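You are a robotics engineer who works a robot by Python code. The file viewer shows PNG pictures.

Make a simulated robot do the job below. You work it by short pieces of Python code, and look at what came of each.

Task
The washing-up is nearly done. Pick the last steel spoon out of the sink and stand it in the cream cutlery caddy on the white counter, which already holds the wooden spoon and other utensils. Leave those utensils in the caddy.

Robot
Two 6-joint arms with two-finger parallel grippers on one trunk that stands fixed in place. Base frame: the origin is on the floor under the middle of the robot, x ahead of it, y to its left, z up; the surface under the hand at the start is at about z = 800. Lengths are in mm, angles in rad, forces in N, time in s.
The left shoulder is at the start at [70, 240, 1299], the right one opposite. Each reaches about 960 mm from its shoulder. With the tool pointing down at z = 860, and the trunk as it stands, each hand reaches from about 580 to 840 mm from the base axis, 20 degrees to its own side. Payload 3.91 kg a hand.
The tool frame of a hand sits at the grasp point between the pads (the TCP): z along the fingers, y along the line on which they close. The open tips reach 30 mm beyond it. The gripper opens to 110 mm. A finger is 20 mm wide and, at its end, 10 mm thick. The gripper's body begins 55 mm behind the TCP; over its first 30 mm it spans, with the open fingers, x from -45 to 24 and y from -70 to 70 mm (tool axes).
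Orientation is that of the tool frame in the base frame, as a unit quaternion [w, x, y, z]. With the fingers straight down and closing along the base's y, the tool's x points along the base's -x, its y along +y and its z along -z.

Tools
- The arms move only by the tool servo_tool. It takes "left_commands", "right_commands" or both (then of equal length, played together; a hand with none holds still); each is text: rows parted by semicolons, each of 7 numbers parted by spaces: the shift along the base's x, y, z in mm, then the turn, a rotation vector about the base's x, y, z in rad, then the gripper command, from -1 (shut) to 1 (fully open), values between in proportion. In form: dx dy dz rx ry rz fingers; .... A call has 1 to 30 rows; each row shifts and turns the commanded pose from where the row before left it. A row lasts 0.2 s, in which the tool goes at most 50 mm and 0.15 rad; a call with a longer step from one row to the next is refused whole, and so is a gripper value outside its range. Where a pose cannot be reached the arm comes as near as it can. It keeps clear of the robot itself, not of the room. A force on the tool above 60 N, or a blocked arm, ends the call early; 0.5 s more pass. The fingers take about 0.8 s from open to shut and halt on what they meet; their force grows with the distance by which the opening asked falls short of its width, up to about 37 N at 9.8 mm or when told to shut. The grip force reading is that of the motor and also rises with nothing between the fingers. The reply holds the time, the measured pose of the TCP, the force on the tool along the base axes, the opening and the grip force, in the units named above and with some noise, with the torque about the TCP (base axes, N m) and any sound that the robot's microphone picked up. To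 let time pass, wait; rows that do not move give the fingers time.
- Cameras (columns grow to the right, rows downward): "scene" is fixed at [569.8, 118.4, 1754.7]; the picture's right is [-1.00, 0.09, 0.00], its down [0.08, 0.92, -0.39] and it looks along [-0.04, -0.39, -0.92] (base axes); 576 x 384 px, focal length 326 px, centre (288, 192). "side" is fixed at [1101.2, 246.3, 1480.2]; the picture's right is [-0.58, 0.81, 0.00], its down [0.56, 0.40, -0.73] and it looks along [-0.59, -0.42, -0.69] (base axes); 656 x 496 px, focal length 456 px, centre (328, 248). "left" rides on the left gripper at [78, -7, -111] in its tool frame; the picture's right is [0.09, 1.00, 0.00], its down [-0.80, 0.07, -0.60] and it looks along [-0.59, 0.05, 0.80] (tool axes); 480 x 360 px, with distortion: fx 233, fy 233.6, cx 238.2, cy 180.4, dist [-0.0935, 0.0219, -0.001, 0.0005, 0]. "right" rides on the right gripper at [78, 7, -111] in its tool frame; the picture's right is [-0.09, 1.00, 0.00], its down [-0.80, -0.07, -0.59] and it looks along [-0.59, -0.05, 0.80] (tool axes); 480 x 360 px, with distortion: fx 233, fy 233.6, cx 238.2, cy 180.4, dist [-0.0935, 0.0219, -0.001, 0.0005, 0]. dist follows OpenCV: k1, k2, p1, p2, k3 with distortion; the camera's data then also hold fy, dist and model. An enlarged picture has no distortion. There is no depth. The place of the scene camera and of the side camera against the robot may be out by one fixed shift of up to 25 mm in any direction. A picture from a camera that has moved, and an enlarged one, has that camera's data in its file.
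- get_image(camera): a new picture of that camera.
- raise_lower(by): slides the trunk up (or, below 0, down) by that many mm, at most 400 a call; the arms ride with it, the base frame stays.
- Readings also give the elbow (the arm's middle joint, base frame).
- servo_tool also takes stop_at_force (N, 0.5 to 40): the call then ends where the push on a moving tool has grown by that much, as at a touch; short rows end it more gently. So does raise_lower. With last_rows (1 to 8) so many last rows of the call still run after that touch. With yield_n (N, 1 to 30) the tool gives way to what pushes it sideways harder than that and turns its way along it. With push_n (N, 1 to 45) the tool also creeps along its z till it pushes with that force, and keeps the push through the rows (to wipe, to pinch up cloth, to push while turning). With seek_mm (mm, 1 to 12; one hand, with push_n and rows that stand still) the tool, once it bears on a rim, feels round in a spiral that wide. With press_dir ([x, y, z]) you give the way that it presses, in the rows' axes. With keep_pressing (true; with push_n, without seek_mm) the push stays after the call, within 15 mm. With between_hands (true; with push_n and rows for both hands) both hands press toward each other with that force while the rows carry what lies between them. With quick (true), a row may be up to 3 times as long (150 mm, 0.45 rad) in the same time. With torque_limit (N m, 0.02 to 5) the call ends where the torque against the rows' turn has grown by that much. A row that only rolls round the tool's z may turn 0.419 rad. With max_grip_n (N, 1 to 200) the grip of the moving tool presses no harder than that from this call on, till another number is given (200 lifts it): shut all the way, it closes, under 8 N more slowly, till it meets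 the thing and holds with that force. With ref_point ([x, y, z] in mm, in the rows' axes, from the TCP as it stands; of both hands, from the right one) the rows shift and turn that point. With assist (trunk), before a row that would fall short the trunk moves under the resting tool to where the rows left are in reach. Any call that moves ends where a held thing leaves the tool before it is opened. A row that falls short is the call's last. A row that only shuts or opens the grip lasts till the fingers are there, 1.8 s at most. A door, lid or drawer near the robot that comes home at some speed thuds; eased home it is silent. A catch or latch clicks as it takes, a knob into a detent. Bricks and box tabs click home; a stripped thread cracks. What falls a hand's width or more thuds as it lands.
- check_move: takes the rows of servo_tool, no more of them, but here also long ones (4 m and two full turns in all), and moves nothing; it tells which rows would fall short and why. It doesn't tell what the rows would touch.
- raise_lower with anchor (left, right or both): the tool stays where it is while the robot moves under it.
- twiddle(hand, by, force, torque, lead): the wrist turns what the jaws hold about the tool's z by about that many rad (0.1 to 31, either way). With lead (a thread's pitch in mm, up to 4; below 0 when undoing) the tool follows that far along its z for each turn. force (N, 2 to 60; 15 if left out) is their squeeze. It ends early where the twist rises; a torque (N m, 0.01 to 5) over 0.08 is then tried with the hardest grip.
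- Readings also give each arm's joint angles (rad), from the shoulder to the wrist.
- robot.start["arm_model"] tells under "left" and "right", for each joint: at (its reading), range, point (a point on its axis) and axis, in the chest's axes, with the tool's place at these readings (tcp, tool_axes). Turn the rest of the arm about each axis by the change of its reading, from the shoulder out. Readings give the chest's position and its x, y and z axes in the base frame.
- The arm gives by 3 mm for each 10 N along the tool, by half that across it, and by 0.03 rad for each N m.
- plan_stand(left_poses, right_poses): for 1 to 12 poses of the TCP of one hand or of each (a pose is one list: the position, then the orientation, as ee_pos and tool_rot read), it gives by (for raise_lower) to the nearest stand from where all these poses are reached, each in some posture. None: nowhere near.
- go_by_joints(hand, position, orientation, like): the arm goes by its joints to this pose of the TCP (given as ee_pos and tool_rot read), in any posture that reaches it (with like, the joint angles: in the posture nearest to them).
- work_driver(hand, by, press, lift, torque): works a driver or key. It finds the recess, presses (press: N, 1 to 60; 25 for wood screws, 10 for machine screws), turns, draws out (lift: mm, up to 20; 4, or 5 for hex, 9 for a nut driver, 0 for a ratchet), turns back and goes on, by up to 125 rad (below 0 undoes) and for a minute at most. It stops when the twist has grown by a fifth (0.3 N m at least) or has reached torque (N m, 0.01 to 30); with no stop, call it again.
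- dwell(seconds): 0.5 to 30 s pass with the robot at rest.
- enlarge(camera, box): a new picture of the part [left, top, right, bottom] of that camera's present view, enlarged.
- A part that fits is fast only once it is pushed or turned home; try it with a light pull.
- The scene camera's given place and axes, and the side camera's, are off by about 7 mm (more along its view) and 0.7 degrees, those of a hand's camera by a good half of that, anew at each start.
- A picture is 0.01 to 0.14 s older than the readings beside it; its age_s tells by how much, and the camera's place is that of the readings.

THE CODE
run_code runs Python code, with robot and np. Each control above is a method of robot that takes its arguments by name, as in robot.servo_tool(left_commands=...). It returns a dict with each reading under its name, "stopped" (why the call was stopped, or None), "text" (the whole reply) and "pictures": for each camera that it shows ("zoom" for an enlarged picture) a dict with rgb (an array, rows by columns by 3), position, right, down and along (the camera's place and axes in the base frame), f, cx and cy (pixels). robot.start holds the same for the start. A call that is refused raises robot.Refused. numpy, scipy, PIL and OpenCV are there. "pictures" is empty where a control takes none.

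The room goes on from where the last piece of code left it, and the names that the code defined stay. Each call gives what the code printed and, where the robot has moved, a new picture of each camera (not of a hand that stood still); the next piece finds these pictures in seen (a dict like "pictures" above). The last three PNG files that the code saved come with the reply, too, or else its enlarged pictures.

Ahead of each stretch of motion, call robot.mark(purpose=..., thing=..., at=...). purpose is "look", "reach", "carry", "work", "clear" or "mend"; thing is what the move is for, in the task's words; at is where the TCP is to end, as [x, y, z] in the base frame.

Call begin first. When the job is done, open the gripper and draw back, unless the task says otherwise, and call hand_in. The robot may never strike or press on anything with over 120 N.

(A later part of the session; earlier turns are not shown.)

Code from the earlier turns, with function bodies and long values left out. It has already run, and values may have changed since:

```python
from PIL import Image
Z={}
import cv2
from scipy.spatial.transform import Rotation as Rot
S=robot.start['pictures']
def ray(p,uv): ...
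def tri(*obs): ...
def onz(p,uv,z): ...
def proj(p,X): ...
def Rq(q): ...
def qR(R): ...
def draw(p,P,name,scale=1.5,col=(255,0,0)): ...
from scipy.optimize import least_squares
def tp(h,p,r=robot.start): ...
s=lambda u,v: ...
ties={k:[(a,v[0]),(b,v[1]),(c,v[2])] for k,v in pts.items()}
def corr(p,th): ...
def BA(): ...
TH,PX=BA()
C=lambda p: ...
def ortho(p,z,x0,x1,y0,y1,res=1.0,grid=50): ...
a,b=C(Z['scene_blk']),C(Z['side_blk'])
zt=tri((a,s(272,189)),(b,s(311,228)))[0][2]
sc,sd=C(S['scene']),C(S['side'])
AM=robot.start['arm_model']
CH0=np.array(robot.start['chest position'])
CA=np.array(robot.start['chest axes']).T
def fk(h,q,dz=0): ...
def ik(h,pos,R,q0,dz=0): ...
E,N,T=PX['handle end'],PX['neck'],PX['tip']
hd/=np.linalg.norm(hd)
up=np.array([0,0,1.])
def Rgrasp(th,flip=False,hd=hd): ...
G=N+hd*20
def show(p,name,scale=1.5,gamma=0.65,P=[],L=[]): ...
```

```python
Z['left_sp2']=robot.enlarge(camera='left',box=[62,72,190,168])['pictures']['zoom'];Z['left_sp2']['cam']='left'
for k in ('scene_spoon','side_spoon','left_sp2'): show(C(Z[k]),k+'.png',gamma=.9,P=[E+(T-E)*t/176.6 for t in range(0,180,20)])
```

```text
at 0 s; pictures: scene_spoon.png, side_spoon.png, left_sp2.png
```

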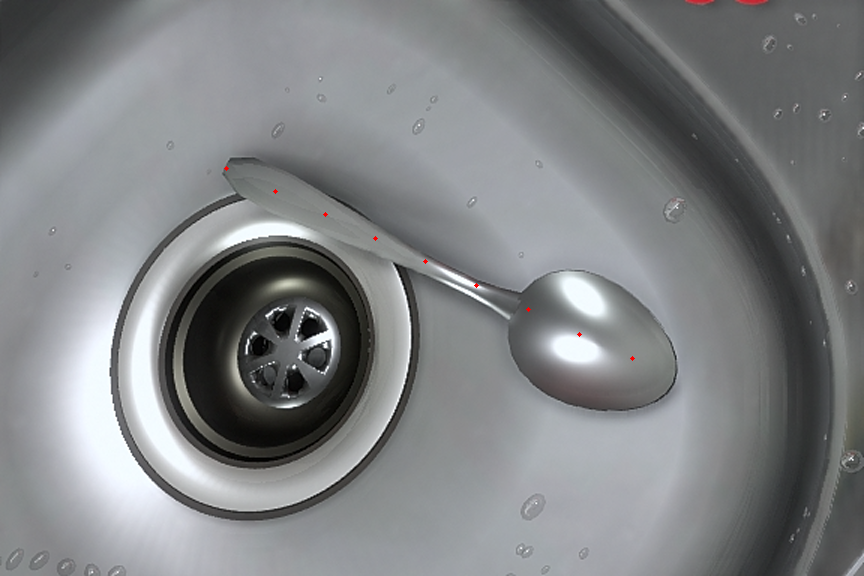

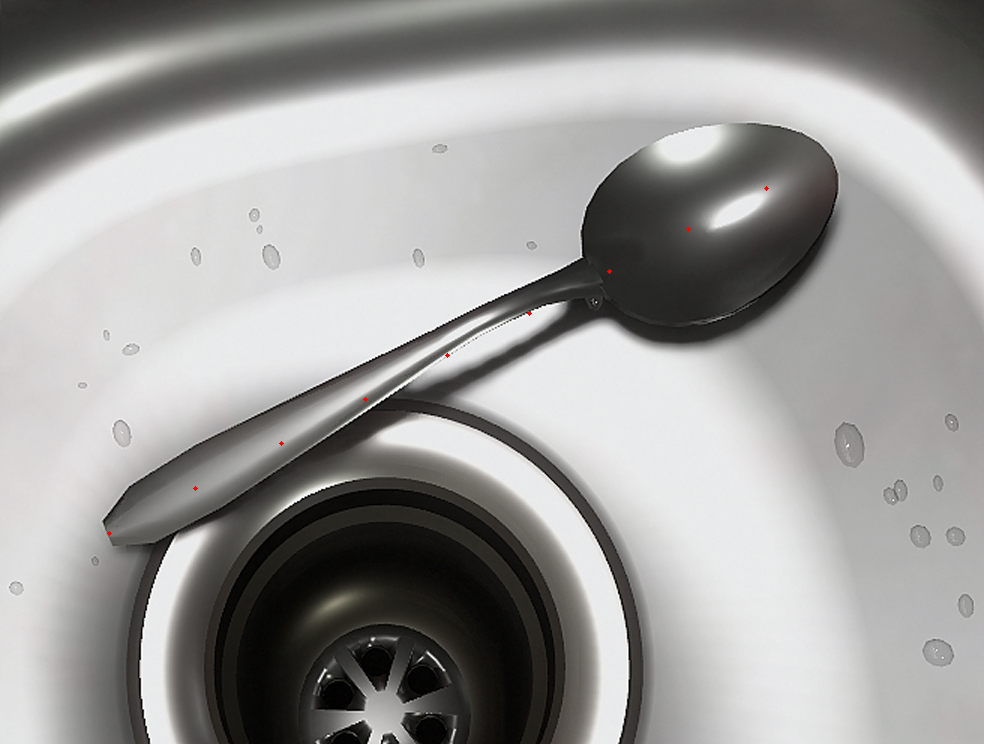

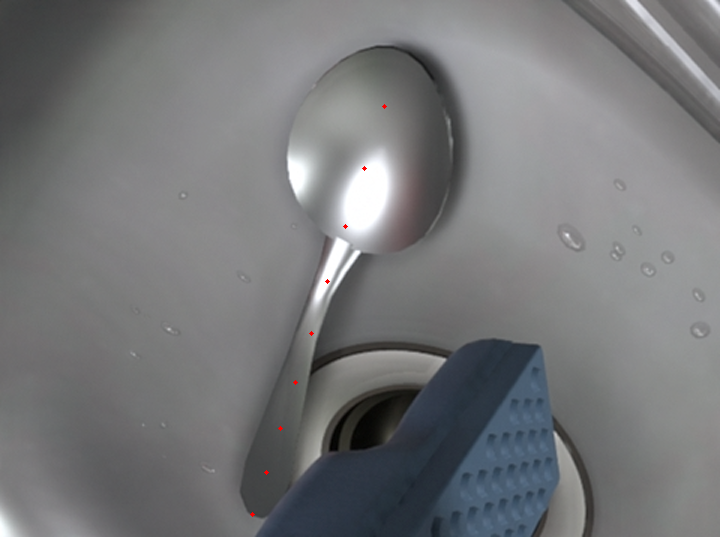

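```python
a,b,c=Z['scene_spoon'],Z['side_spoon'],Z['left_sp2']
drops=[((532,507),(849,444),(571,237)),((524,551),(895,492),(618,251)),((584,553),(938,483),(637,230)),((520,255),(531,245),(294,227)),((471,202),(418,257),(243,276)),((538,163),(439,148),(184,195)),((418,126),(271,256),(171,328)),((278,130),(122,433),(208,468)),((321,98),(130,349),(163,425))]
ties.pop('drop1');ties.pop('tip')
for i,d in enumerate(drops): ties['d%d'%i]=[(a,s(*d[0])),(b,s(*d[1])),(c,s(*d[2]))]
a,b,c=Z['scene_cad2'],Z['side_cad2'],Z['right_cad2']
for k in ['rim near wall','rim near front','steel tip']: ties.pop(k)
ties['steel neck']=[(a,s(406,187)),(b,s(392,312)),(c,s(186,314))]
ties['fork neck']=[(a,s(232,400)),(c,s(500,452))]
ties['wood neck']=[(a,s(256,238)),(b,s(305,364))]
TH,PX=BA()
U=np.array([.7071,.7071,0]);V=np.array([-.7071,.7071,0])
uvz=lambda X:np.array([np.dot(X,U),np.dot(X,V),X[2]]).round(1)
xyz=lambda u,v,z:u*U+v*V+z*up
for k in PX:
    if PX[k][1]<-300: print(k,uvz(PX[k]))
def curve(pa,ptsA,pb,polyB):
    out=[];B=np.array(polyB,float)
    t=np.linspace(0,len(B)-1,300);Bi=np.stack([np.interp(t,range(len(B)),B[:,i]) for i in(0,1)],1)
    for uv in ptsA:
        r=[tri((pa,s(*uv)),(pb,s(*w))) for w in Bi];i=int(np.argmin([x[1][0] for x in r]));out.append((r[i][0],r[i][1][0],i))
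    return out
a,b=C(a),C(b)
for nm,A_,B_ in [('steel',[(440,225),(470,278),(495,335)],[(392,312),(455,340),(520,395),(590,470),(640,525),(700,590)]),
 ('wood',[(290,275),(330,340),(375,435),(400,495)],[(305,364),(385,400),(455,452),(535,535),(640,650)]),
 ('spat',[(575,297),(470,380),(410,412),(345,465)],[(790,50),(725,220),(640,410),(585,530),(520,670),(470,790)]),
 ('orange',[(500,410),(420,468),(340,515)],[(830,190),(745,345),(665,520),(590,680)])]:
    print(nm,[(uvz(x).tolist(),e,i) for x,e,i in curve(a,A_,b,B_)])
a,b=C(Z['scene_spoon']),C(Z['side_spoon'])
prof=curve(a,[(228,168),(275,191),(325,214),(375,238),(425,264),(450,276),(476,290),(512,305)],b,[(90,545),(107,533),(195,483),(278,437),(360,390),(440,343),(480,321),(520,301),(590,277),(620,268)])
E=PX['handle end']
for x,e,i in prof: print(x,e,round((x-E)@hd,1))
print([onz(a,s(*p),683) for p in [(672,382),(610,278),(560,398),(512,305)]])
```

```text
cost 21.15412028173084 shift [12.  -2.8  3.8]
[[-0.2999 -0.5173  0.1129 -0.0019 -0.0176  0.0036]
 [-0.0461  0.289  -1.1785  0.0098  0.0012  0.0033]
 [ 0.2887 -1.1337  1.8219  0.0011 -0.0001 -0.0009]
 [ 0.4779 -2.6767  0.6387  0.0025  0.001   0.0013]]
handle end (array([887.3,   8. , 676.6]), [0.4, 0.5, 0.7])
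neck (array([785.7,  62.7, 681.9]), [0.3, 0.2, 0.2])
drain (array([872.8,  69.3, 644.5]), [0.2, 0.2])
rim far wall (array([ 470.1, -674.8,  913.9]), [1.2, 0.7, 0.6])
rim far front (array([ 415.4, -632.1,  912.8]), [0.7, 1.3, 0.6])
bottom near front (array([ 501.6, -533.8,  799.7]), [0.3, 0.3])
wood tip (array([ 555.5, -642.5,  983.9]), [0.1, 0.1])
spat tip (array([ 411.2, -587.1,  962.6]), [0.9, 0.9])
orange tip (array([ 447.7, -540. ,  965.6]), [0.3, 0.3])
orange tip2 (array([ 467. , -514.8,  965.7]), [0.6, 0.5, 0.4])
fork tip (array([ 566.9, -606.7,  957.4]), [1.1, 1.1])
d0 (array([781. , 126. , 674.5]), [0.7, 0.6, 0.7])
d1 (array([784.1, 139.2, 674.3]), [0.6, 0.9, 0.8])
d2 (array([772.7, 143.6, 668. ]), [7.2, 1.5, 6.0])
d3 (array([784.3,  45.9, 675.9]), [0.3, 0.1, 0.2])
d4 (array([801.1,  26.9, 675.9]), [0.4, 0.0, 0.3])
d5 (array([777.5,  16.1, 675.6]), [0.3, 0.1, 0.2])
d6 (array([819.8,   0.1, 676.1]), [0.2, 0.1, 0.0])
d7 (array([869.6,  -2.6, 676.6]), [0.5, 0.2, 0.4])
d8 (array([854.4, -12.3, 676.7]), [0.2, 0.1, 0.1])
steel neck (array([ 482.1, -653.4,  907.4]), [0.3, 0.6, 0.3])
fork neck (array([ 540.9, -580.1,  906.9]), [0.5, 0.5])
wood neck (array([ 530. , -620.9,  927.4]), [0.3, 0.3])
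rim far wall [-144.6 -809.7  913.9]
rim far front [-153.5 -740.9  912.5]
bottom near front [ -22.7 -732.2  799.7]
wood tip [ -61.4 -847.1  983.9]
spat tip [-124.4 -706.   962.4]
orange tip [ -65.2 -698.4  965.6]
orange tip2 [ -33.8 -694.3  965.6]
fork tip [ -28.1 -829.9  957.3]
steel neck [-121.1 -803.   907.3]
fork neck [ -27.7 -792.8  906.8]
wood neck [ -64.2 -813.8  927.4]
steel [([-123.1, -790.7, 897.7], 0.0, 63), ([-124.4, -779.5, 881.5], 0.1, 122), ([-125.2, -769.1, 862.6], 0.0, 175)]
wood [([-66.1, -802.2, 918.2], 0.0, 62), ([-66.2, -787.0, 901.2], 0.0, 153), ([-67.2, -770.0, 870.0], 0.0, 246), ([-66.8, -759.2, 850.5], 0.0, 292)]
spat [([-93.8, -720.0, 944.3], 0.0, 50), ([-153.8, -798.4, 792.3], 0.0, 237), ([-63.1, -753.8, 897.3], 0.0, 147), ([-99.6, -807.6, 794.0], 0.0, 297)]
orange [([-62.3, -720.9, 924.6], 0.0, 99), ([-96.5, -774.5, 822.1], 0.0, 299), ([48.6, -689.6, 1014.3], 0.0, 6)]
[886.7   8.4 676.5] 0.1 -0.8
[869.3  17.7 679.2] 0.0 -20.5
[851.4  26.8 680.4] 0.1 -40.6
[833.3  36.4 683.4] 0.1 -61.1
[814.7  46.9 688.6] 0.0 -82.4
[806.1  51.5 688.9] 0.0 -92.2
[797.4  56.6 688.5] 0.1 -102.2
[785.9  62.4 684. ] 0.0 -115.1
[array([732.1,  91.5, 683. ]), array([752.3,  56.6, 683. ]), array([770.2,  93.2, 683. ]), array([786.1,  62.3, 683. ])]
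at 0 s; pictures: none, as the robot has not moved
```

```python
E=np.array([887,8.2,676.5]);T=np.array([732.1,91.3,683.])
hd=E-T;hd[2]=0;hd/=np.linalg.norm(hd)
# camera housing extent (right hand seen by the scene camera)
pb=C(Z['scene_blk']);Rr0=Rq(robot.start['right_tool_rot']);pr0=np.array(robot.start['right_ee_pos'])
for uv in [(486,218),(510,240),(537,220),(516,198)]:
    o,d=ray(pb,s(*uv));X=o+d*(-431-o[1])/d[1];print('cam corner',(Rr0.T@(X-pr0)).round())
G=E-hd*88;G[2]=688
qL0=robot.start['left_joint angles'];qR0=robot.start['right_joint angles']
for th in (12,15,18):
  for dz in (-130,-150,-170):
    R=Rgrasp(np.radians(th),hd=hd);p=G-22*R[:,2]
    q,e=ik('left',p,R,qL0,dz);P=fk('left',q,dz)[2]
    print(th,dz,q.round(2),round(e,1),'elbow',P[3].round(),'wrist',P[5].round())
def Rtool(yaw,tilt):  # tool z leans by tilt toward heading yaw; x points backward/under
    h=np.array([np.cos(np.radians(yaw)),np.sin(np.radians(yaw)),0]);return Rgrasp(np.radians(tilt),hd=h)
RG=Rgrasp(np.radians(15),hd=hd);PG=G-22*RG[:,2]
Bc=E-hd*143;Bc[2]=683
bL=RG.T@(Bc-PG);axL=RG.T@((E-Bc)/np.linalg.norm(E-Bc))
print(bL,axL)
for H in ([600,-40,1080],[640,-40,1060],[640,-80,1100],[600,-100,1060]):
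 for yaw in (90,105,120):
  for tl in (-35,-50):
    RL=Rtool(yaw,tl);pL=np.array(H)-RL@bL
    z=RL@axL;y=RL[:,1];RR=np.stack([np.cross(y,z),y,z],1);pR=np.array(H)-20*z
    q,e=ik('left',pL,RL,qL0);q2,e2=ik('right',pR,RR,[.6,.3,0,1.3,-2.3,1.5,-1.2])
    print(H,yaw,tl,q.round(2),round(e,1),q2.round(2),round(e2,1),fk('right',q2)[2][3].round())
for dz in (0,60,120):
  for tl,c in ((0,xyz(-84,-768,1130)),(0,xyz(-84,-768,1030)),(18,xyz(-84,-745,940))):
    R=Rtool(-45,tl);q,e=ik('right',c-20*R[:,2],R,[.3,1.1,0,1.7,-2,1.5,-2.5],dz);P=fk('right',q,dz)[2]
    print(dz,tl,q.round(2),round(e,1),P[3].round(),P[5].round())
```

```text
cam corner [  65.   20. -132.]
cam corner [  86.   20. -112.]
cam corner [  99.   20. -127.]
cam corner [  79.   20. -147.]
12 -130 [ 1.14 -0.22  0.    0.13 -0.04 -1.07 -0.28] 0.0 elbow [ 441.  150. 1019.] wrist [771.  71. 895.]
12 -150 [ 1.04 -0.23  0.    0.37 -0.05 -1.23 -0.29] 0.0 elbow [426. 148. 966.] wrist [771.  71. 895.]
12 -170 [ 1.02 -0.23  0.    0.48 -0.06 -1.31 -0.3 ] 0.0 elbow [421. 147. 937.] wrist [771.  71. 895.]
15 -130 [ 0.99 -0.22  0.    0.41 -0.04 -1.17 -0.31] 0.0 elbow [417. 151. 968.] wrist [761.  76. 893.]
15 -150 [ 0.97 -0.23  0.    0.51 -0.05 -1.24 -0.31] 0.0 elbow [411. 149. 940.] wrist [761.  76. 893.]
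15 -170 [ 0.96 -0.23  0.    0.59 -0.05 -1.31 -0.31] 0.0 elbow [408. 147. 916.] wrist [761.  76. 893.]
18 -130 [ 0.93 -0.22  0.    0.53 -0.03 -1.17 -0.33] 0.0 elbow [403. 151. 945.] wrist [752.  81. 890.]
18 -150 [ 0.92 -0.23  0.    0.61 -0.04 -1.24 -0.33] 0.0 elbow [399. 149. 921.] wrist [752.  81. 890.]
18 -170 [ 0.91 -0.23  0.    0.68 -0.04 -1.3  -0.33] 0.0 elbow [398. 148. 900.] wrist [752.  81. 890.]
[54.42001567  0.         12.59458165] [-0.95317715 -0.          0.30241252]
[600, -40, 1080] 90 -35 [ 0.57 -0.29  0.    1.68  0.48 -2.01  2.  ] 31.5 [ 0.61 -0.14  0.    1.74 -2.4   2.01  2.13] 40.2 [ 319. -182.  978.]
[600, -40, 1080] 90 -50 [ 0.56 -0.23  0.    1.65  0.74 -1.98  2.07] 0.0 [ 0.6  -0.29  0.    1.76 -2.86  2.01  1.92] 73.3 [ 308. -121.  986.]
[600, -40, 1080] 105 -35 [ 0.51 -0.37  0.    1.82  0.29 -2.01  2.15] 17.4 [ 0.64 -0.11  0.    1.64 -2.28  2.01  1.95] 60.0 [ 331. -193.  985.]
[600, -40, 1080] 105 -50 [ 0.46 -0.29  0.    1.81  0.58 -1.88  2.21] 0.0 [ 0.63 -0.24  0.    1.7  -2.73  2.01  1.73] 87.5 [ 320. -140.  989.]
[600, -40, 1080] 120 -35 [ 0.47 -0.4   0.    1.9   0.2  -2.01  2.32] 16.7 [ 0.67 -0.1   0.    1.55 -2.22  2.01  1.74] 84.1 [ 340. -197.  992.]
[600, -40, 1080] 120 -50 [ 0.36 -0.4   0.    1.94  0.34 -1.79  2.3 ] 0.4 [ 0.66 -0.23  0.    1.63 -2.69  2.01  1.51] 102.8 [ 329. -145.  995.]
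[640, -40, 1060] 90 -35 [ 0.67 -0.26  0.    1.51  0.46 -2.01  1.97] 9.2 [ 0.69 -0.15  0.    1.57 -2.47  2.01  2.05] 21.7 [ 344. -179.  999.]
[640, -40, 1060] 90 -50 [ 0.62 -0.2   0.    1.48  0.75 -1.89  2.  ] 0.0 [ 0.69 -0.26  0.    1.58 -2.86  2.01  1.9 ] 50.5 [ 339. -134. 1007.]
[640, -40, 1060] 105 -35 [ 0.59 -0.32  0.    1.65  0.32 -1.99  2.15] 0.0 [ 0.73 -0.12  0.    1.45 -2.38  2.01  1.84] 42.4 [ 357. -188. 1009.]
[640, -40, 1060] 105 -50 [ 0.51 -0.25  0.    1.66  0.61 -1.79  2.17] 0.0 [ 0.73 -0.24  0.    1.5  -2.79  2.01  1.68] 64.2 [ 350. -143. 1014.]
[640, -40, 1060] 120 -35 [ 0.51 -0.4   0.    1.77  0.14 -1.92  2.3 ] 1.5 [ 0.78 -0.12  0.    1.33 -2.35  2.01  1.62] 66.3 [ 370. -189. 1023.]
[640, -40, 1060] 120 -50 [ 0.41 -0.34  0.    1.8   0.39 -1.69  2.31] 0.0 [ 0.77 -0.23  0.    1.41 -2.78  2.01  1.44] 78.7 [ 361. -145. 1025.]
[640, -80, 1100] 90 -35 [ 0.72 -0.35  0.    1.49  0.4  -2.01  2.01] 15.9 [ 0.73 -0.03  0.    1.62 -2.3   2.01  2.13] 34.2 [ 357. -225. 1006.]
[640, -80, 1100] 90 -50 [ 0.67 -0.29  0.    1.49  0.68 -1.92  2.06] 0.0 [ 0.73 -0.13  0.    1.63 -2.64  2.01  1.99] 68.9 [ 355. -187. 1008.]
[640, -80, 1100] 105 -35 [ 0.65 -0.4   0.    1.63  0.27 -2.01  2.19] 6.2 [ 0.76 -0.02  0.    1.52 -2.21  2.01  1.93] 55.2 [ 366. -231. 1014.]
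[640, -80, 1100] 105 -50 [ 0.57 -0.35  0.    1.66  0.51 -1.83  2.21] 0.0 [ 0.75 -0.11  0.    1.57 -2.57  2.01  1.77] 82.4 [ 363. -194. 1015.]
[640, -80, 1100] 120 -35 [ 0.61 -0.4   0.    1.71  0.24 -1.97  2.38] 29.8 [ 0.79 -0.02  0.    1.42 -2.17  2.01  1.71] 80.4 [ 374. -231. 1023.]
[640, -80, 1100] 120 -50 [ 0.48 -0.4   0.    1.77  0.38 -1.74  2.34] 15.7 [ 0.78 -0.11  0.    1.49 -2.55  2.01  1.53] 97.6 [ 371. -195. 1023.]
[600, -100, 1060] 90 -35 [ 0.59 -0.4   0.    1.58  0.35 -2.01  1.96] 17.1 [ 0.59  0.02  0.    1.75 -2.25  2.01  2.13] 32.0 [ 314. -247.  968.]
[600, -100, 1060] 90 -50 [ 0.53 -0.36  0.    1.58  0.58 -1.91  2.  ] 0.0 [ 0.57 -0.07  0.    1.79 -2.57  2.01  1.99] 68.3 [ 309. -210.  966.]
[600, -100, 1060] 105 -35 [ 0.54 -0.4   0.    1.68  0.33 -2.    2.16] 30.7 [ 0.61  0.04  0.    1.67 -2.15  2.01  1.93] 53.8 [ 321. -255.  974.]
[600, -100, 1060] 105 -50 [ 0.43 -0.4   0.    1.72  0.48 -1.81  2.14] 10.8 [ 0.59 -0.05  0.    1.73 -2.49  2.01  1.78] 82.3 [ 315. -220.  970.]
[600, -100, 1060] 120 -35 [ 0.48 -0.4   0.    1.76  0.31 -1.94  2.34] 54.4 [ 0.63  0.04  0.    1.59 -2.1   2.01  1.72] 80.0 [ 327. -256.  979.]
[600, -100, 1060] 120 -50 [ 0.36 -0.4   0.    1.81  0.45 -1.71  2.27] 38.7 [ 0.61 -0.04  0.    1.68 -2.46  2.01  1.54] 98.4 [ 321. -222.  974.]
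0 0 [ 0.44  1.22  0.    1.68 -1.87  2.01 -2.24] 9.2 [ 149. -623. 1178.] [ 472. -604. 1338.]
0 0 [ 0.28  1.13  0.    1.65 -1.99  1.89 -2.28] 0.0 [ 138. -610. 1136.] [ 484. -602. 1240.]
0 18 [-0.14  1.22  0.    1.88 -2.22  1.4  -2.04] 0.0 [  71. -624. 1157.] [ 421. -540. 1140.]
60 0 [ 0.36  1.15  0.    1.66 -1.96  1.96 -2.27] 0.0 [ 148. -613. 1209.] [ 484. -602. 1340.]
60 0 [ 0.2   1.07  0.    1.61 -2.07  1.79 -2.32] 0.0 [ 130. -598. 1169.] [ 484. -602. 1240.]
60 18 [-0.12  1.05  0.    1.8  -2.37  1.39 -2.14] 0.0 [  65. -594. 1153.] [ 421. -540. 1140.]
120 0 [ 0.25  1.11  0.    1.64 -2.01  1.85 -2.29] 0.0 [ 135. -607. 1248.] [ 484. -602. 1340.]
120 0 [ 0.16  0.98  0.    1.55 -2.16  1.72 -2.37] 0.0 [ 126. -580. 1198.] [ 484. -602. 1240.]
120 18 [-0.11  0.9   0.    1.7  -2.5   1.34 -2.23] 0.0 [  62. -560. 1164.] [ 421. -540. 1140.]
at 0 s; pictures: none, as the robot has not moved
```

```python
def margin(h,q):
    rg=np.array(AM[h]['range']);m=np.minimum(q-rg[:,0],rg[:,1]-q);m[2]=9;m[1]*=2.5;return m.min()
def handover(H,yaw,tl):
    RL=Rtool(yaw,tl);pL=np.array(H)-RL@bL
    z=RL@axL;y=-RL[:,1];RR=np.stack([np.cross(y,z),y,z],1);return pL,RL,np.array(H)-20*z,RR
out=[]
import itertools,time
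t0=time.time()
for x,y,z,yaw,tl in itertools.product((580,640,700),(-30,-90),(1000,1060),(60,75,90),(-15,-30,-45)):
    dz=60
    pL,RL,pR,RR=handover([x,y,z],yaw,tl)
    q,e=ik('left',pL,RL,[.6,-.2,0,1.5,.5,-1.8,1.8],dz);q2,e2=ik('right',pR,RR,[.6,.3,0,1.3,-2.3,1.5,-1.2],dz)
    if e<1 and e2<1: out.append((min(margin('left',q),margin('right',q2)),(x,y,z,yaw,tl),q.round(2),q2.round(2)))
out.sort(key=lambda o:-o[0])
for o in out[:25]: print(round(o[0],2),*o[1:])
```

```text
0.3 (700, -90, 1000, 75, -30) [ 0.88 -0.28  0.    0.8   0.35 -1.71  1.58] [ 0.62 -0.02  0.    1.35 -2.45  1.69 -1.11]
0.29 (700, -90, 1000, 60, -30) [ 1.08 -0.27  0.    0.41  0.38 -1.65  1.3 ] [ 0.53 -0.06  0.    1.48 -2.57  1.58 -0.89]
0.24 (700, -30, 1000, 90, -30) [ 0.72 -0.21  0.    1.11  0.37 -1.76  1.79] [ 0.71 -0.12  0.    1.17 -2.48  1.77 -1.32]
0.22 (700, -30, 1000, 75, -30) [ 0.84 -0.2   0.    0.89  0.4  -1.79  1.54] [ 0.62 -0.14  0.    1.33 -2.56  1.66 -1.1 ]
0.2 (700, -90, 1000, 90, -30) [ 0.74 -0.3   0.    1.04  0.29 -1.69  1.82] [ 0.71 -0.01  0.    1.18 -2.39  1.8  -1.35]
0.2 (700, -90, 1060, 60, -30) [ 1.07 -0.29  0.    0.6   0.38 -1.81  1.38] [ 0.6  -0.06  0.    1.56 -2.57  1.7  -0.81]
0.19 (700, -30, 1000, 60, -15) [ 0.94 -0.27  0.    0.78  0.1  -1.81  1.29] [ 0.46 -0.12  0.    1.48 -2.42  1.36 -0.96]
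0.17 (700, -90, 1060, 75, -30) [ 0.91 -0.29  0.    0.91  0.36 -1.83  1.64] [ 0.68 -0.02  0.    1.42 -2.43  1.79 -1.02]
0.17 (700, -30, 1000, 75, -15) [ 0.84 -0.27  0.    0.96  0.08 -1.84  1.54] [ 0.56 -0.07  0.    1.32 -2.26  1.51 -1.16]
0.16 (700, -30, 1000, 90, -15) [ 0.76 -0.29  0.    1.12  0.05 -1.84  1.78] [ 0.68 -0.05  0.    1.11 -2.18  1.67 -1.37]
0.16 (700, -30, 1000, 60, -30) [ 1.   -0.2   0.    0.59  0.39 -1.77  1.27] [ 0.54 -0.18  0.    1.46 -2.7   1.56 -0.89]
0.14 (700, -90, 1000, 60, -15) [ 1.01 -0.34  0.    0.63  0.07 -1.72  1.36] [ 0.46  0.01  0.    1.49 -2.29  1.38 -0.96]
0.14 (640, -90, 1000, 75, -30) [ 0.68 -0.33  0.    1.14  0.28 -1.86  1.61] [ 0.48 -0.03  0.    1.58 -2.44  1.76 -1.05]
0.14 (640, -30, 1000, 90, -30) [ 0.56 -0.25  0.    1.38  0.32 -1.87  1.81] [ 0.56 -0.14  0.    1.43 -2.49  1.86 -1.26]
0.13 (700, -30, 1060, 90, -30) [ 0.77 -0.22  0.    1.2   0.38 -1.88  1.85] [ 0.76 -0.12  0.    1.25 -2.46  1.86 -1.23]
0.12 (700, -90, 1000, 75, -15) [ 0.89 -0.35  0.    0.85  0.04 -1.76  1.6 ] [ 0.56  0.04  0.    1.32 -2.15  1.54 -1.18]
0.12 (640, -90, 1000, 60, -30) [ 0.8  -0.32  0.    0.93  0.3  -1.89  1.37] [ 0.4  -0.07  0.    1.7  -2.58  1.66 -0.85]
0.11 (700, -90, 1060, 60, -15) [ 1.03 -0.36  0.    0.74  0.08 -1.86  1.38] [ 0.51  0.01  0.    1.58 -2.31  1.47 -0.86]
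0.11 (700, -90, 1000, 90, -45) [ 0.71 -0.24  0.    1.    0.59 -1.59  1.77] [ 0.74 -0.09  0.    1.22 -2.71  1.89 -1.36]
0.11 (700, -90, 1060, 90, -30) [ 0.79 -0.32  0.    1.13  0.3  -1.81  1.88] [ 0.76 -0.01  0.    1.26 -2.36  1.9  -1.25]
0.1 (640, -90, 1000, 90, -30) [ 0.58 -0.36  0.    1.32  0.22 -1.81  1.82] [ 0.56 -0.01  0.    1.44 -2.37  1.88 -1.27]
0.1 (700, -90, 1000, 75, -45) [ 0.89 -0.22  0.    0.68  0.64 -1.64  1.51] [ 0.67 -0.11  0.    1.33 -2.76  1.83 -1.12]
0.1 (700, -30, 1060, 75, -30) [ 0.88 -0.21  0.    0.99  0.41 -1.91  1.61] [ 0.68 -0.15  0.    1.4  -2.55  1.77 -1.02]
0.1 (700, -30, 1060, 60, -30) [ 1.01 -0.21  0.    0.73  0.41 -1.91  1.34] [ 0.6  -0.2   0.    1.53 -2.71  1.68 -0.82]
0.08 (700, -90, 1060, 75, -15) [ 0.93 -0.37  0.    0.94  0.05 -1.89  1.62] [ 0.61  0.05  0.    1.41 -2.15  1.61 -1.06]
at 0 s; pictures: none, as the robot has not moved
```

```python
a,b=C(Z['scene_blk']),C(Z['side_blk'])
P=np.array([onz(a,s(*p),802) for p in [(477,255),(520,322),(590,348),(660,322)]]+[onz(b,s(*p),802) for p in [(488,325),(540,362),(610,373),(700,360),(748,320)]])
A=np.c_[2*P[:,:2],np.ones(len(P))];so=np.linalg.lstsq(A,(P[:,:2]**2).sum(1),rcond=None)[0];print('cooker',so[:2],np.sqrt(so[2]+so[0]**2+so[1]**2))
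for z in (1000,1030,1060,1090): print(z,'handle',onz(a,s(705,60),z),onz(a,s(690,110),z),'lid mid',onz(a,s(638,125),z))
LAST=robot.start
def pose(h,r=None):
    r=r or LAST;return np.array(r[h+'_ee_pos'],float),Rq(r[h+'_tool_rot'])
gw=lambda w:2*w/110-1
def ease(n):
    t=np.arange(n+1)/n;return (1-np.cos(np.pi*t))/2
def line(p0,R0,p1,R1,n,via=None):
    rv=Rot.from_matrix(R1@R0.T).as_rotvec();o=[]
    for t in ease(n):
        p=p0+(p1-p0)*t if via is None else (1-t)**2*p0+2*t*(1-t)*np.array(via)+t*t*p1
        o.append((p,Rot.from_rotvec(rv*t).as_matrix()@R0))
    return o
def rows(path,g):
    n=len(path)-1;g=np.broadcast_to(g,(n,));o=[]
    for i in range(n):
        d=path[i+1][0]-path[i][0];r=Rot.from_matrix(path[i+1][1]@path[i][1].T).as_rotvec()
        assert np.linalg.norm(d)<50 and np.linalg.norm(r)<.15,(i,d,r)
        o.append('%.2f %.2f %.2f %.5f %.5f %.5f %.3f'%(*d,*r,g[i]))
    return '; '.join(o)
PRE=PG+[0,0,165]
p0,R0=pose('left');r1=rows(line(p0,R0,PRE,RG,8),np.linspace(1,gw(38),9)[1:])
print(robot.check_move(left_commands=r1)['text'])
print(robot.plan_stand(left_poses=[list(PG)+qR(RG)])['text'])
```

```text
cooker [  62.2471391  -732.70757839] 104.7105923155707
1000 handle [   3.4 -779.4 1000. ] [  33.4 -720.  1000. ] lid mid [  83.2 -707.  1000. ]
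1030 handle [  26.3 -744.  1030. ] [  55.1 -686.9 1030. ] lid mid [ 102.9 -674.5 1030. ]
1060 handle [  49.2 -708.7 1060. ] [  76.8 -653.9 1060. ] lid mid [ 122.7 -642.  1060. ]
1090 handle [  72.1 -673.3 1090. ] [  98.5 -620.9 1090. ] lid mid [ 142.4 -609.5 1090. ]
every row is in reach
by: -400.0
at 0 s; pictures: scene, side
```

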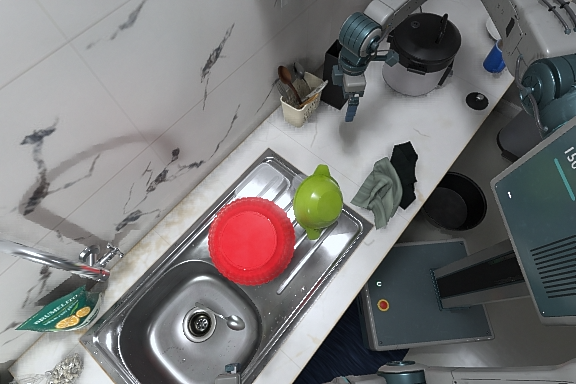

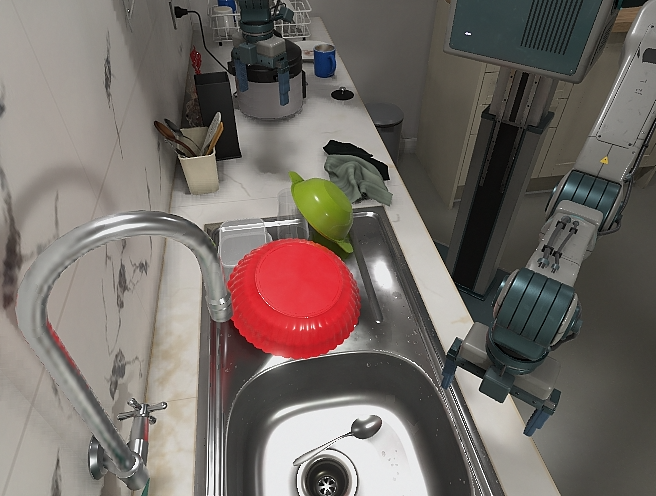

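```python
robot.mark(purpose='reach',thing='steel spoon in the sink',at=[float(x) for x in PG.round()])
LAST=robot.servo_tool(left_commands=r1);print(LAST['text'])
def cam(name,box=None):
    p=(robot.enlarge(camera=name,box=box)['pictures']['zoom'] if box else robot.get_image(camera=name)['pictures'][name]);p['cam']=name;return p
Z['left_pre']=cam('left',[160,40,320,160])
show(C(Z['left_pre']),'l.png',gamma=.9,P=[E,G,T,Bc])
```

```text
clock: 2.8
left_ee_pos: [803.1, 53.2, 876.4]
left_tool_rot: [0.126, 0.241, 0.962, -0.032]
left_wrist_force: [0.9, -0.5, 0.1]
left_ft_torque: [-0.01, -0.01, 0.03]
left_opening: 37.9
left_grip_force: 0.0
left_joint angles: [0.937, -0.23, 0.0, 0.63, -0.054, -1.33, -0.316]
left_elbow: [405.6, 147.2, 1081.6]
right_ee_pos: [387.9, -451.5, 1059.4]
right_tool_rot: [-0.001, -0.001, 1.0, 0.001]
right_wrist_force: [0.7, 0.6, 0.7]
right_ft_torque: [0.0, 0.01, 0.01]
right_opening: 110.3
right_grip_force: 0.2
right_joint angles: [-0.143, 1.564, 0.0, 2.217, -1.663, 1.461, -2.492]
right_elbow: [87.5, -650.8, 1291.3]
left joints allow a turn about the tool's z of: [2.618, -3.316]
trunk travel left (down, up): [-794.0, 146.0]
chest position: [3.2, -3.3, 1297.8]
chest axes: [[1.0, 0.0, -0.0029], [0.0, 1.0, 0.0019], [0.0029, -0.0019, 1.0]]
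at 3 s; pictures: scene, left, side, l.png
```

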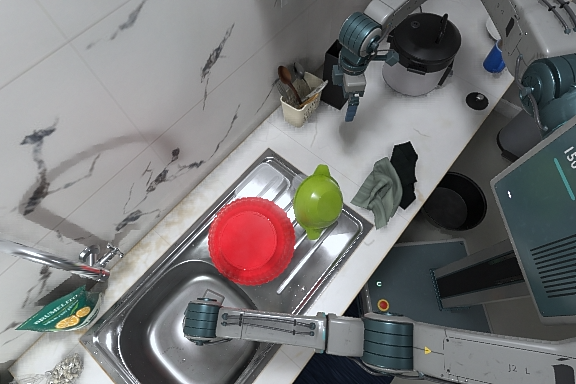

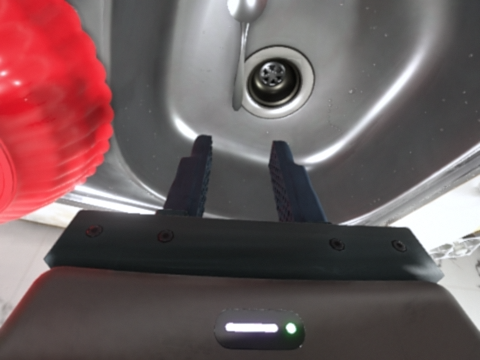

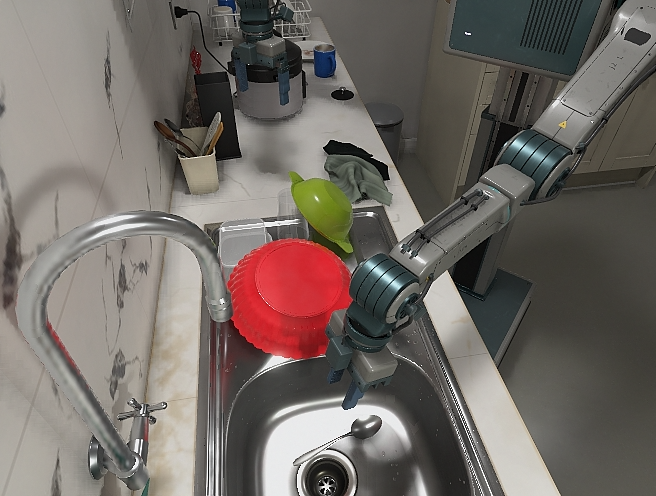

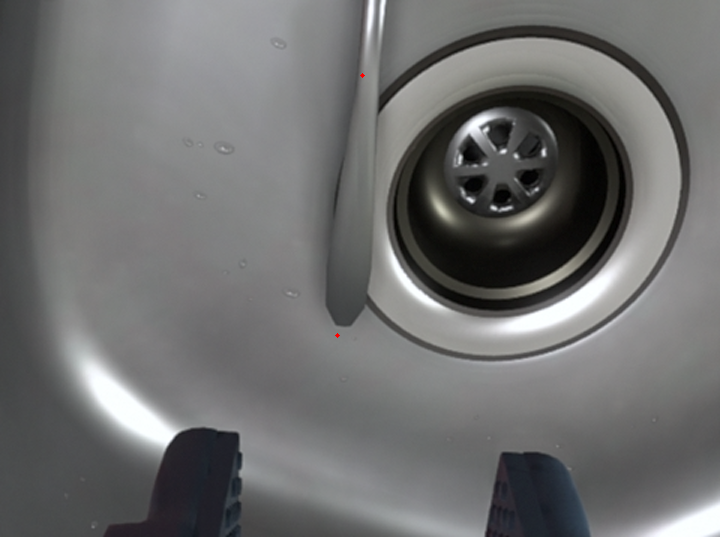

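```python
p=Z['left_pre']
ties['handle end'].append((p,s(343,326)));ties['drain'].append((p,s(500,163)));ties['d4'].append((p,s(278,43)));ties['d6'].append((p,s(224,148)));ties['d7'].append((p,s(292,293)));ties['d8'].append((p,s(242,264)))
ties.pop('d2')
TH,PX=BA()
LAST=robot.raise_lower(by=-140);print(LAST['text'])
Z['left_pre2']=cam('left',[140,30,340,180]);Z['side_pre2']=cam('side',[270,380,402,480])
pl,Rl=pose('left')
tips=[pl+Rl@np.array([x,y,30]) for x in(-10,10) for y in(-19,19)]
show(C(Z['left_pre2']),'l.png',gamma=.9,P=[E,G,T,Bc]+tips);show(C(Z['side_pre2']),'s.png',gamma=.9,P=[E,G,T,Bc]+tips)
```

```text
cost 15.41986035850191 shift [14.4 -2.3  2.7]
[[-0.6615 -0.4724 -0.7088 -0.0013 -0.0144  0.0021]
 [ 0.0326  0.3677 -0.0385  0.0122  0.0027  0.0012]
 [-1.4405 -1.6945  7.5467  0.0014 -0.0027  0.0055]
 [ 0.4321 -2.6374  0.7678  0.0032  0.0013  0.0015]]
handle end (array([886.1,   8.4, 675. ]), [0.4, 0.5, 1.1, 0.5])
neck (array([784.9,  63.4, 681.8]), [0.8, 0.2, 0.7])
drain (array([871.2,  69.6, 641.3]), [0.8, 0.4, 0.7])
rim far wall (array([ 470. , -674.7,  913.7]), [1.2, 0.7, 0.6])
rim far front (array([ 415.2, -632. ,  912.7]), [0.7, 1.4, 0.6])
bottom near front (array([ 501. , -533.7,  799.2]), [0.3, 0.3])
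wood tip (array([ 555.6, -642.5,  983.2]), [0.0, 0.0])
spat tip (array([ 411.1, -587.1,  962.4]), [0.9, 0.9])
orange tip (array([ 447.6, -539.9,  965.3]), [0.4, 0.4])
orange tip2 (array([ 466.9, -514.8,  965.4]), [0.6, 0.5, 0.3])
fork tip (array([ 566.9, -606.6,  956.8]), [1.1, 1.1])
d0 (array([780.4, 126.4, 675.4]), [0.3, 0.3, 0.1])
d1 (array([783.4, 139.6, 675.4]), [0.4, 0.5, 0.2])
d3 (array([783.5,  46.6, 675.7]), [0.2, 0.1, 0.3])
d4 (array([800.1,  27.7, 675.3]), [0.2, 0.3, 0.1, 0.5])
d5 (array([776.8,  16.9, 675. ]), [0.3, 0.3, 0.6])
d6 (array([818.9,   0.9, 674.9]), [0.4, 0.2, 0.3, 0.5])
d7 (array([868.4,  -2. , 675. ]), [0.5, 0.0, 0.4, 0.7])
d8 (array([853.2, -11.7, 675. ]), [0.3, 0.1, 0.4, 0.6])
steel neck (array([ 482. , -653.3,  907.1]), [0.3, 0.5, 0.2])
fork neck (array([ 540.8, -579.9,  906.6]), [0.6, 0.6])
wood neck (array([ 529.9, -620.9,  926.8]), [0.2, 0.2])
clock: 5.2
left_ee_pos: [803.6, 53.7, 737.3]
left_tool_rot: [0.125, 0.241, 0.962, -0.031]
left_wrist_force: [-0.2, -0.1, -0.9]
left_ft_torque: [0.0, 0.0, -0.02]
left_opening: 37.9
left_grip_force: 0.0
left_joint angles: [0.939, -0.229, 0.0, 0.628, -0.054, -1.33, -0.316]
left_elbow: [402.5, 147.8, 938.6]
right_ee_pos: [388.7, -451.5, 920.4]
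right_tool_rot: [0.0, -0.001, 1.0, 0.001]
right_wrist_force: [-0.2, 0.4, 1.0]
right_ft_torque: [-0.01, 0.0, 0.0]
right_opening: 110.3
right_grip_force: 0.0
right_joint angles: [-0.148, 1.573, 0.0, 2.217, -1.66, 1.452, -2.491]
right_elbow: [90.8, -647.4, 1157.8]
trunk travel left (down, up): [-654.0, 286.0]
chest position: [2.0, -2.5, 1158.2]
chest axes: [[1.0, 0.0, -0.0028], [0.0, 1.0, 0.0019], [0.0028, -0.0019, 1.0]]
at 5 s; pictures: scene, right, left, side, l.png, s.png
```

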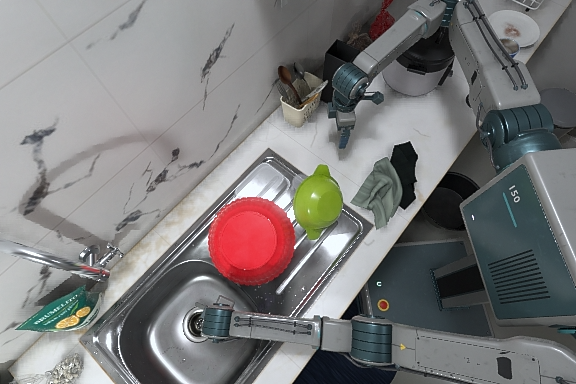

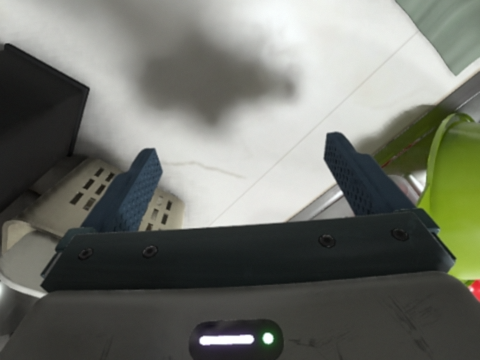

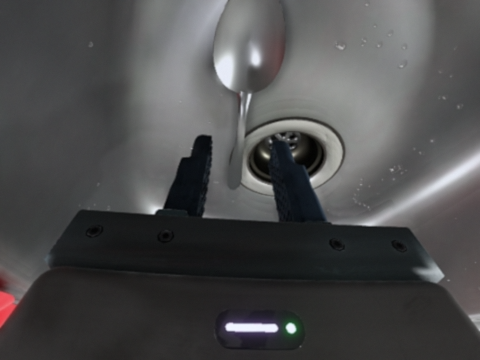

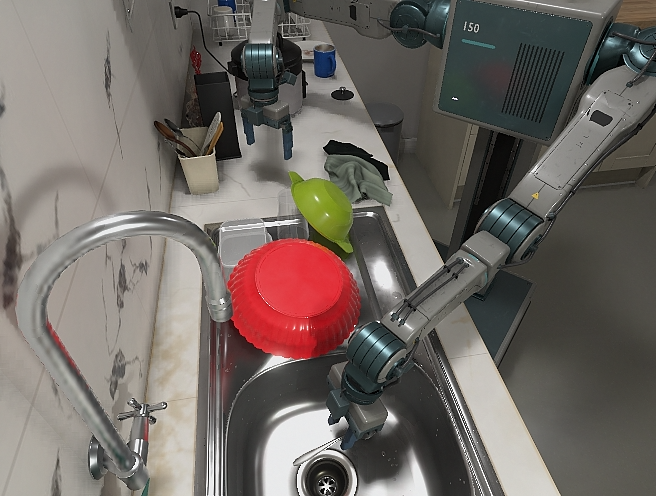

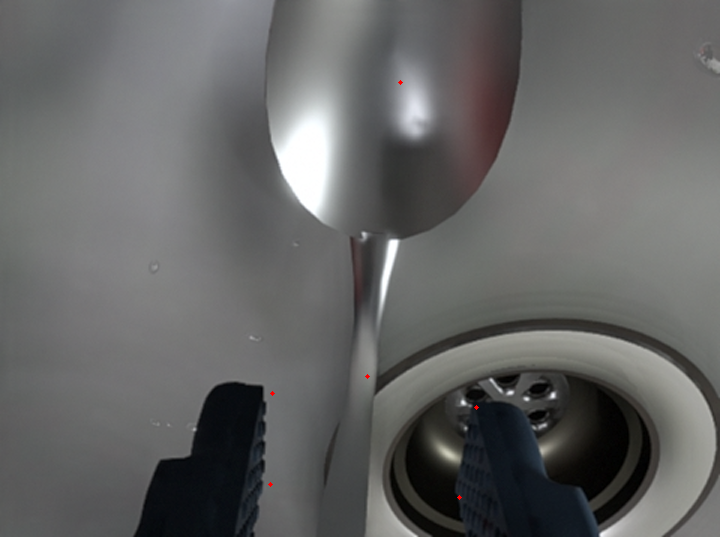

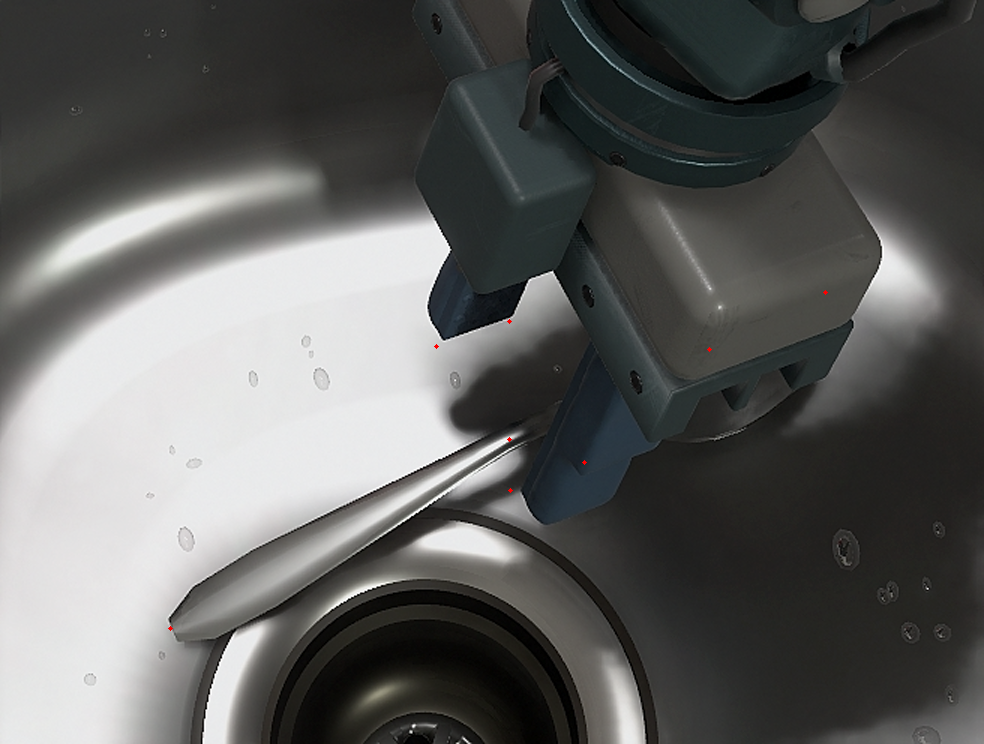

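```python
pl,Rl=pose('left')
tgt=np.array([803.8,53.2,709.6])
LAST=robot.servo_tool(left_commands=rows(line(pl,Rl,tgt,Rl,4),np.linspace(gw(38),gw(26),5)[1:]),stop_at_force=6);print(LAST['stopped'],LAST['left_ee_pos'],LAST['left_wrist_force'])
if not LAST['stopped']:
    LAST=robot.servo_tool(left_commands='0 0 0 0 0 0 -1; 0 0 0 0 0 0 -1',max_grip_n=25)
print(LAST['text'])
Z['left_g']=cam('left',[120,30,360,210]);Z['side_g']=cam('side',[270,380,402,480])
show(C(Z['left_g']),'l.png',gamma=.8,P=[E,G,T,Bc]);show(C(Z['side_g']),'s.png',gamma=.8,P=[E,G,T,Bc])
```

```text
None [802.9, 51.9, 708.6] [0.7, -0.6, 0.6]
clock: 9.9
left_ee_pos: [802.6, 51.9, 708.2]
left_tool_rot: [0.124, 0.241, 0.962, -0.032]
left_wrist_force: [-0.5, 0.3, -0.5]
left_mean force: [0.22, -0.18, 0.03]
left_ft_torque: [-0.02, 0.0, 0.0]
left_opening: 6.5
left_grip_force: 23.9
left_joint angles: [0.956, -0.223, 0.0, 0.518, -0.047, -1.239, -0.312]
left_elbow: [406.9, 148.2, 945.5]
right_ee_pos: [388.9, -451.5, 920.0]
right_tool_rot: [0.0, -0.001, 1.0, 0.001]
right_wrist_force: [0.5, -0.2, -0.3]
right_mean force: [0.11, -0.02, -0.01]
right_ft_torque: [0.0, -0.02, -0.01]
right_opening: 110.3
right_grip_force: 0.1
right_joint angles: [-0.148, 1.571, 0.0, 2.217, -1.662, 1.452, -2.491]
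right_elbow: [89.4, -648.1, 1155.1]
left joints allow a turn about the tool's z of: [2.618, -3.316]
trunk travel left (down, up): [-654.0, 286.0]
chest position: [2.3, -2.5, 1158.2]
chest axes: [[1.0, 0.0, -0.003], [0.0, 1.0, 0.0019], [0.003, -0.0019, 1.0]]
at 10 s; pictures: scene, left, side, l.png, s.png
```

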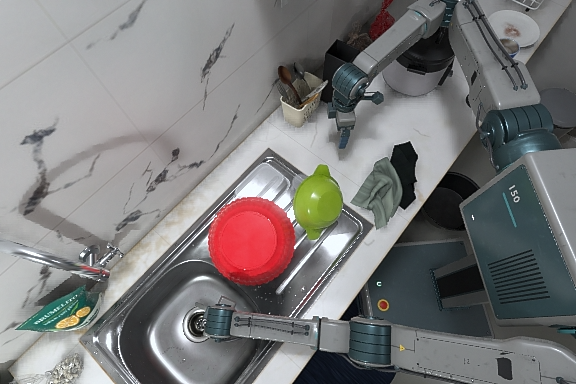

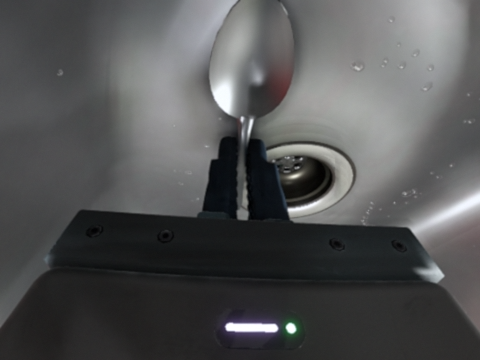

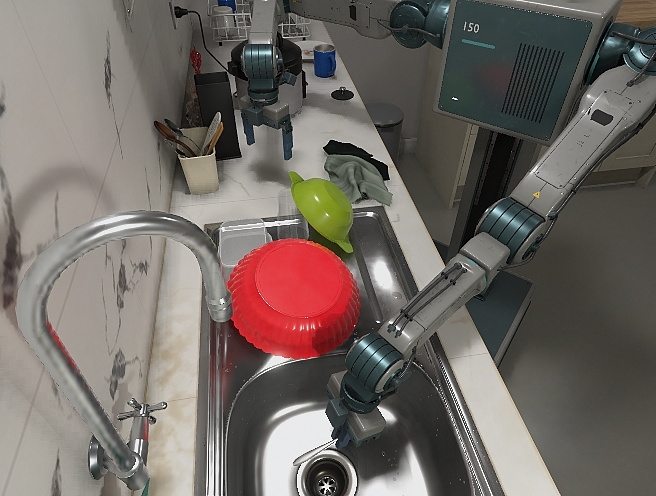

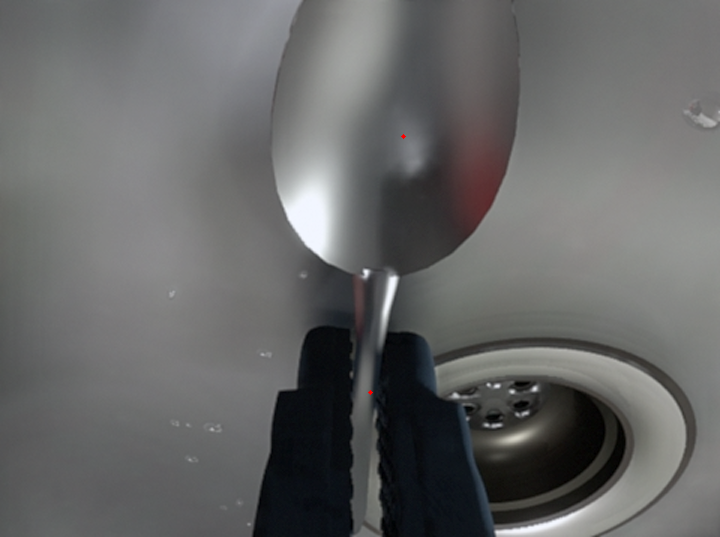

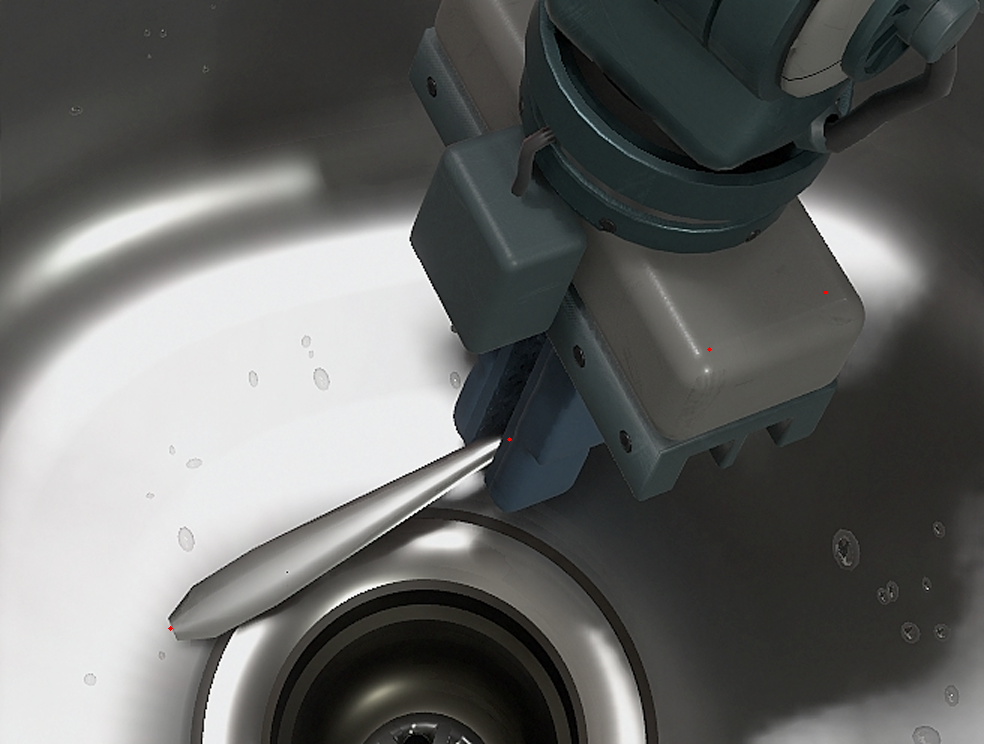

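```python
pg,Rg=pose('left')
E=np.array([886.4,8.2,676.]);T=np.array([731.5,91.0,683.]);Bc=E+(T-E)*144/175.8;Bc[2]=683
eL=Rg.T@(E-pg);tL=Rg.T@(T-pg);bL=Rg.T@(Bc-pg);axL=(eL-bL)/np.linalg.norm(eL-bL);print(eL,tL,bL,axL)
H=np.array([700,-80,1030.]);pLh,RLh,pRh,RRh=handover(H,75,-28)
robot.mark(purpose='carry',thing='steel spoon',at=[float(x) for x in pLh.round()])
LAST=robot.raise_lower(by=200);print(LAST['text'])
def trace(h,path,dz,q=None):
    q=np.array(LAST[h+'_joint angles']) if q is None else q
    for p,R in path:
        q,e=ik(h,p,R,q,dz);P=fk(h,q,dz)[2];print(p.round(),q.round(2),round(e,1),'elb',P[3].round(),'wr',P[5].round(),'v',uvz(p)[1])
    return q
```

```text
[-83.22595135   1.04884916  55.14808191] [84.8759946   0.98830862  3.76148731] [54.1468335   0.99698029 11.83199662] [-0.95371169  0.0003601   0.30072228]
clock: 13.2
left_ee_pos: [802.8, 51.3, 907.5]
left_tool_rot: [0.124, 0.241, 0.962, -0.032]
left_wrist_force: [0.2, -0.6, -0.4]
left_ft_torque: [-0.01, 0.01, 0.02]
left_opening: 6.5
left_grip_force: 23.7
left_joint angles: [0.953, -0.223, 0.0, 0.525, -0.047, -1.243, -0.312]
left_elbow: [406.5, 148.2, 1144.0]
right_ee_pos: [391.0, -451.3, 1117.3]
right_tool_rot: [0.0, 0.0, 1.0, 0.002]
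right_wrist_force: [-0.1, -0.1, -0.7]
right_ft_torque: [0.02, 0.03, 0.0]
right_opening: 110.3
right_grip_force: 0.2
right_joint angles: [-0.138, 1.555, 0.0, 2.217, -1.667, 1.468, -2.492]
right_elbow: [89.1, -652.9, 1349.5]
trunk travel left (down, up): [-854.0, 86.0]
chest position: [5.1, -1.9, 1357.5]
chest axes: [[1.0, 0.0, -0.0034], [0.0, 1.0, 0.0021], [0.0034, -0.0021, 1.0]]
at 13 s; pictures: scene, right, left, side
```

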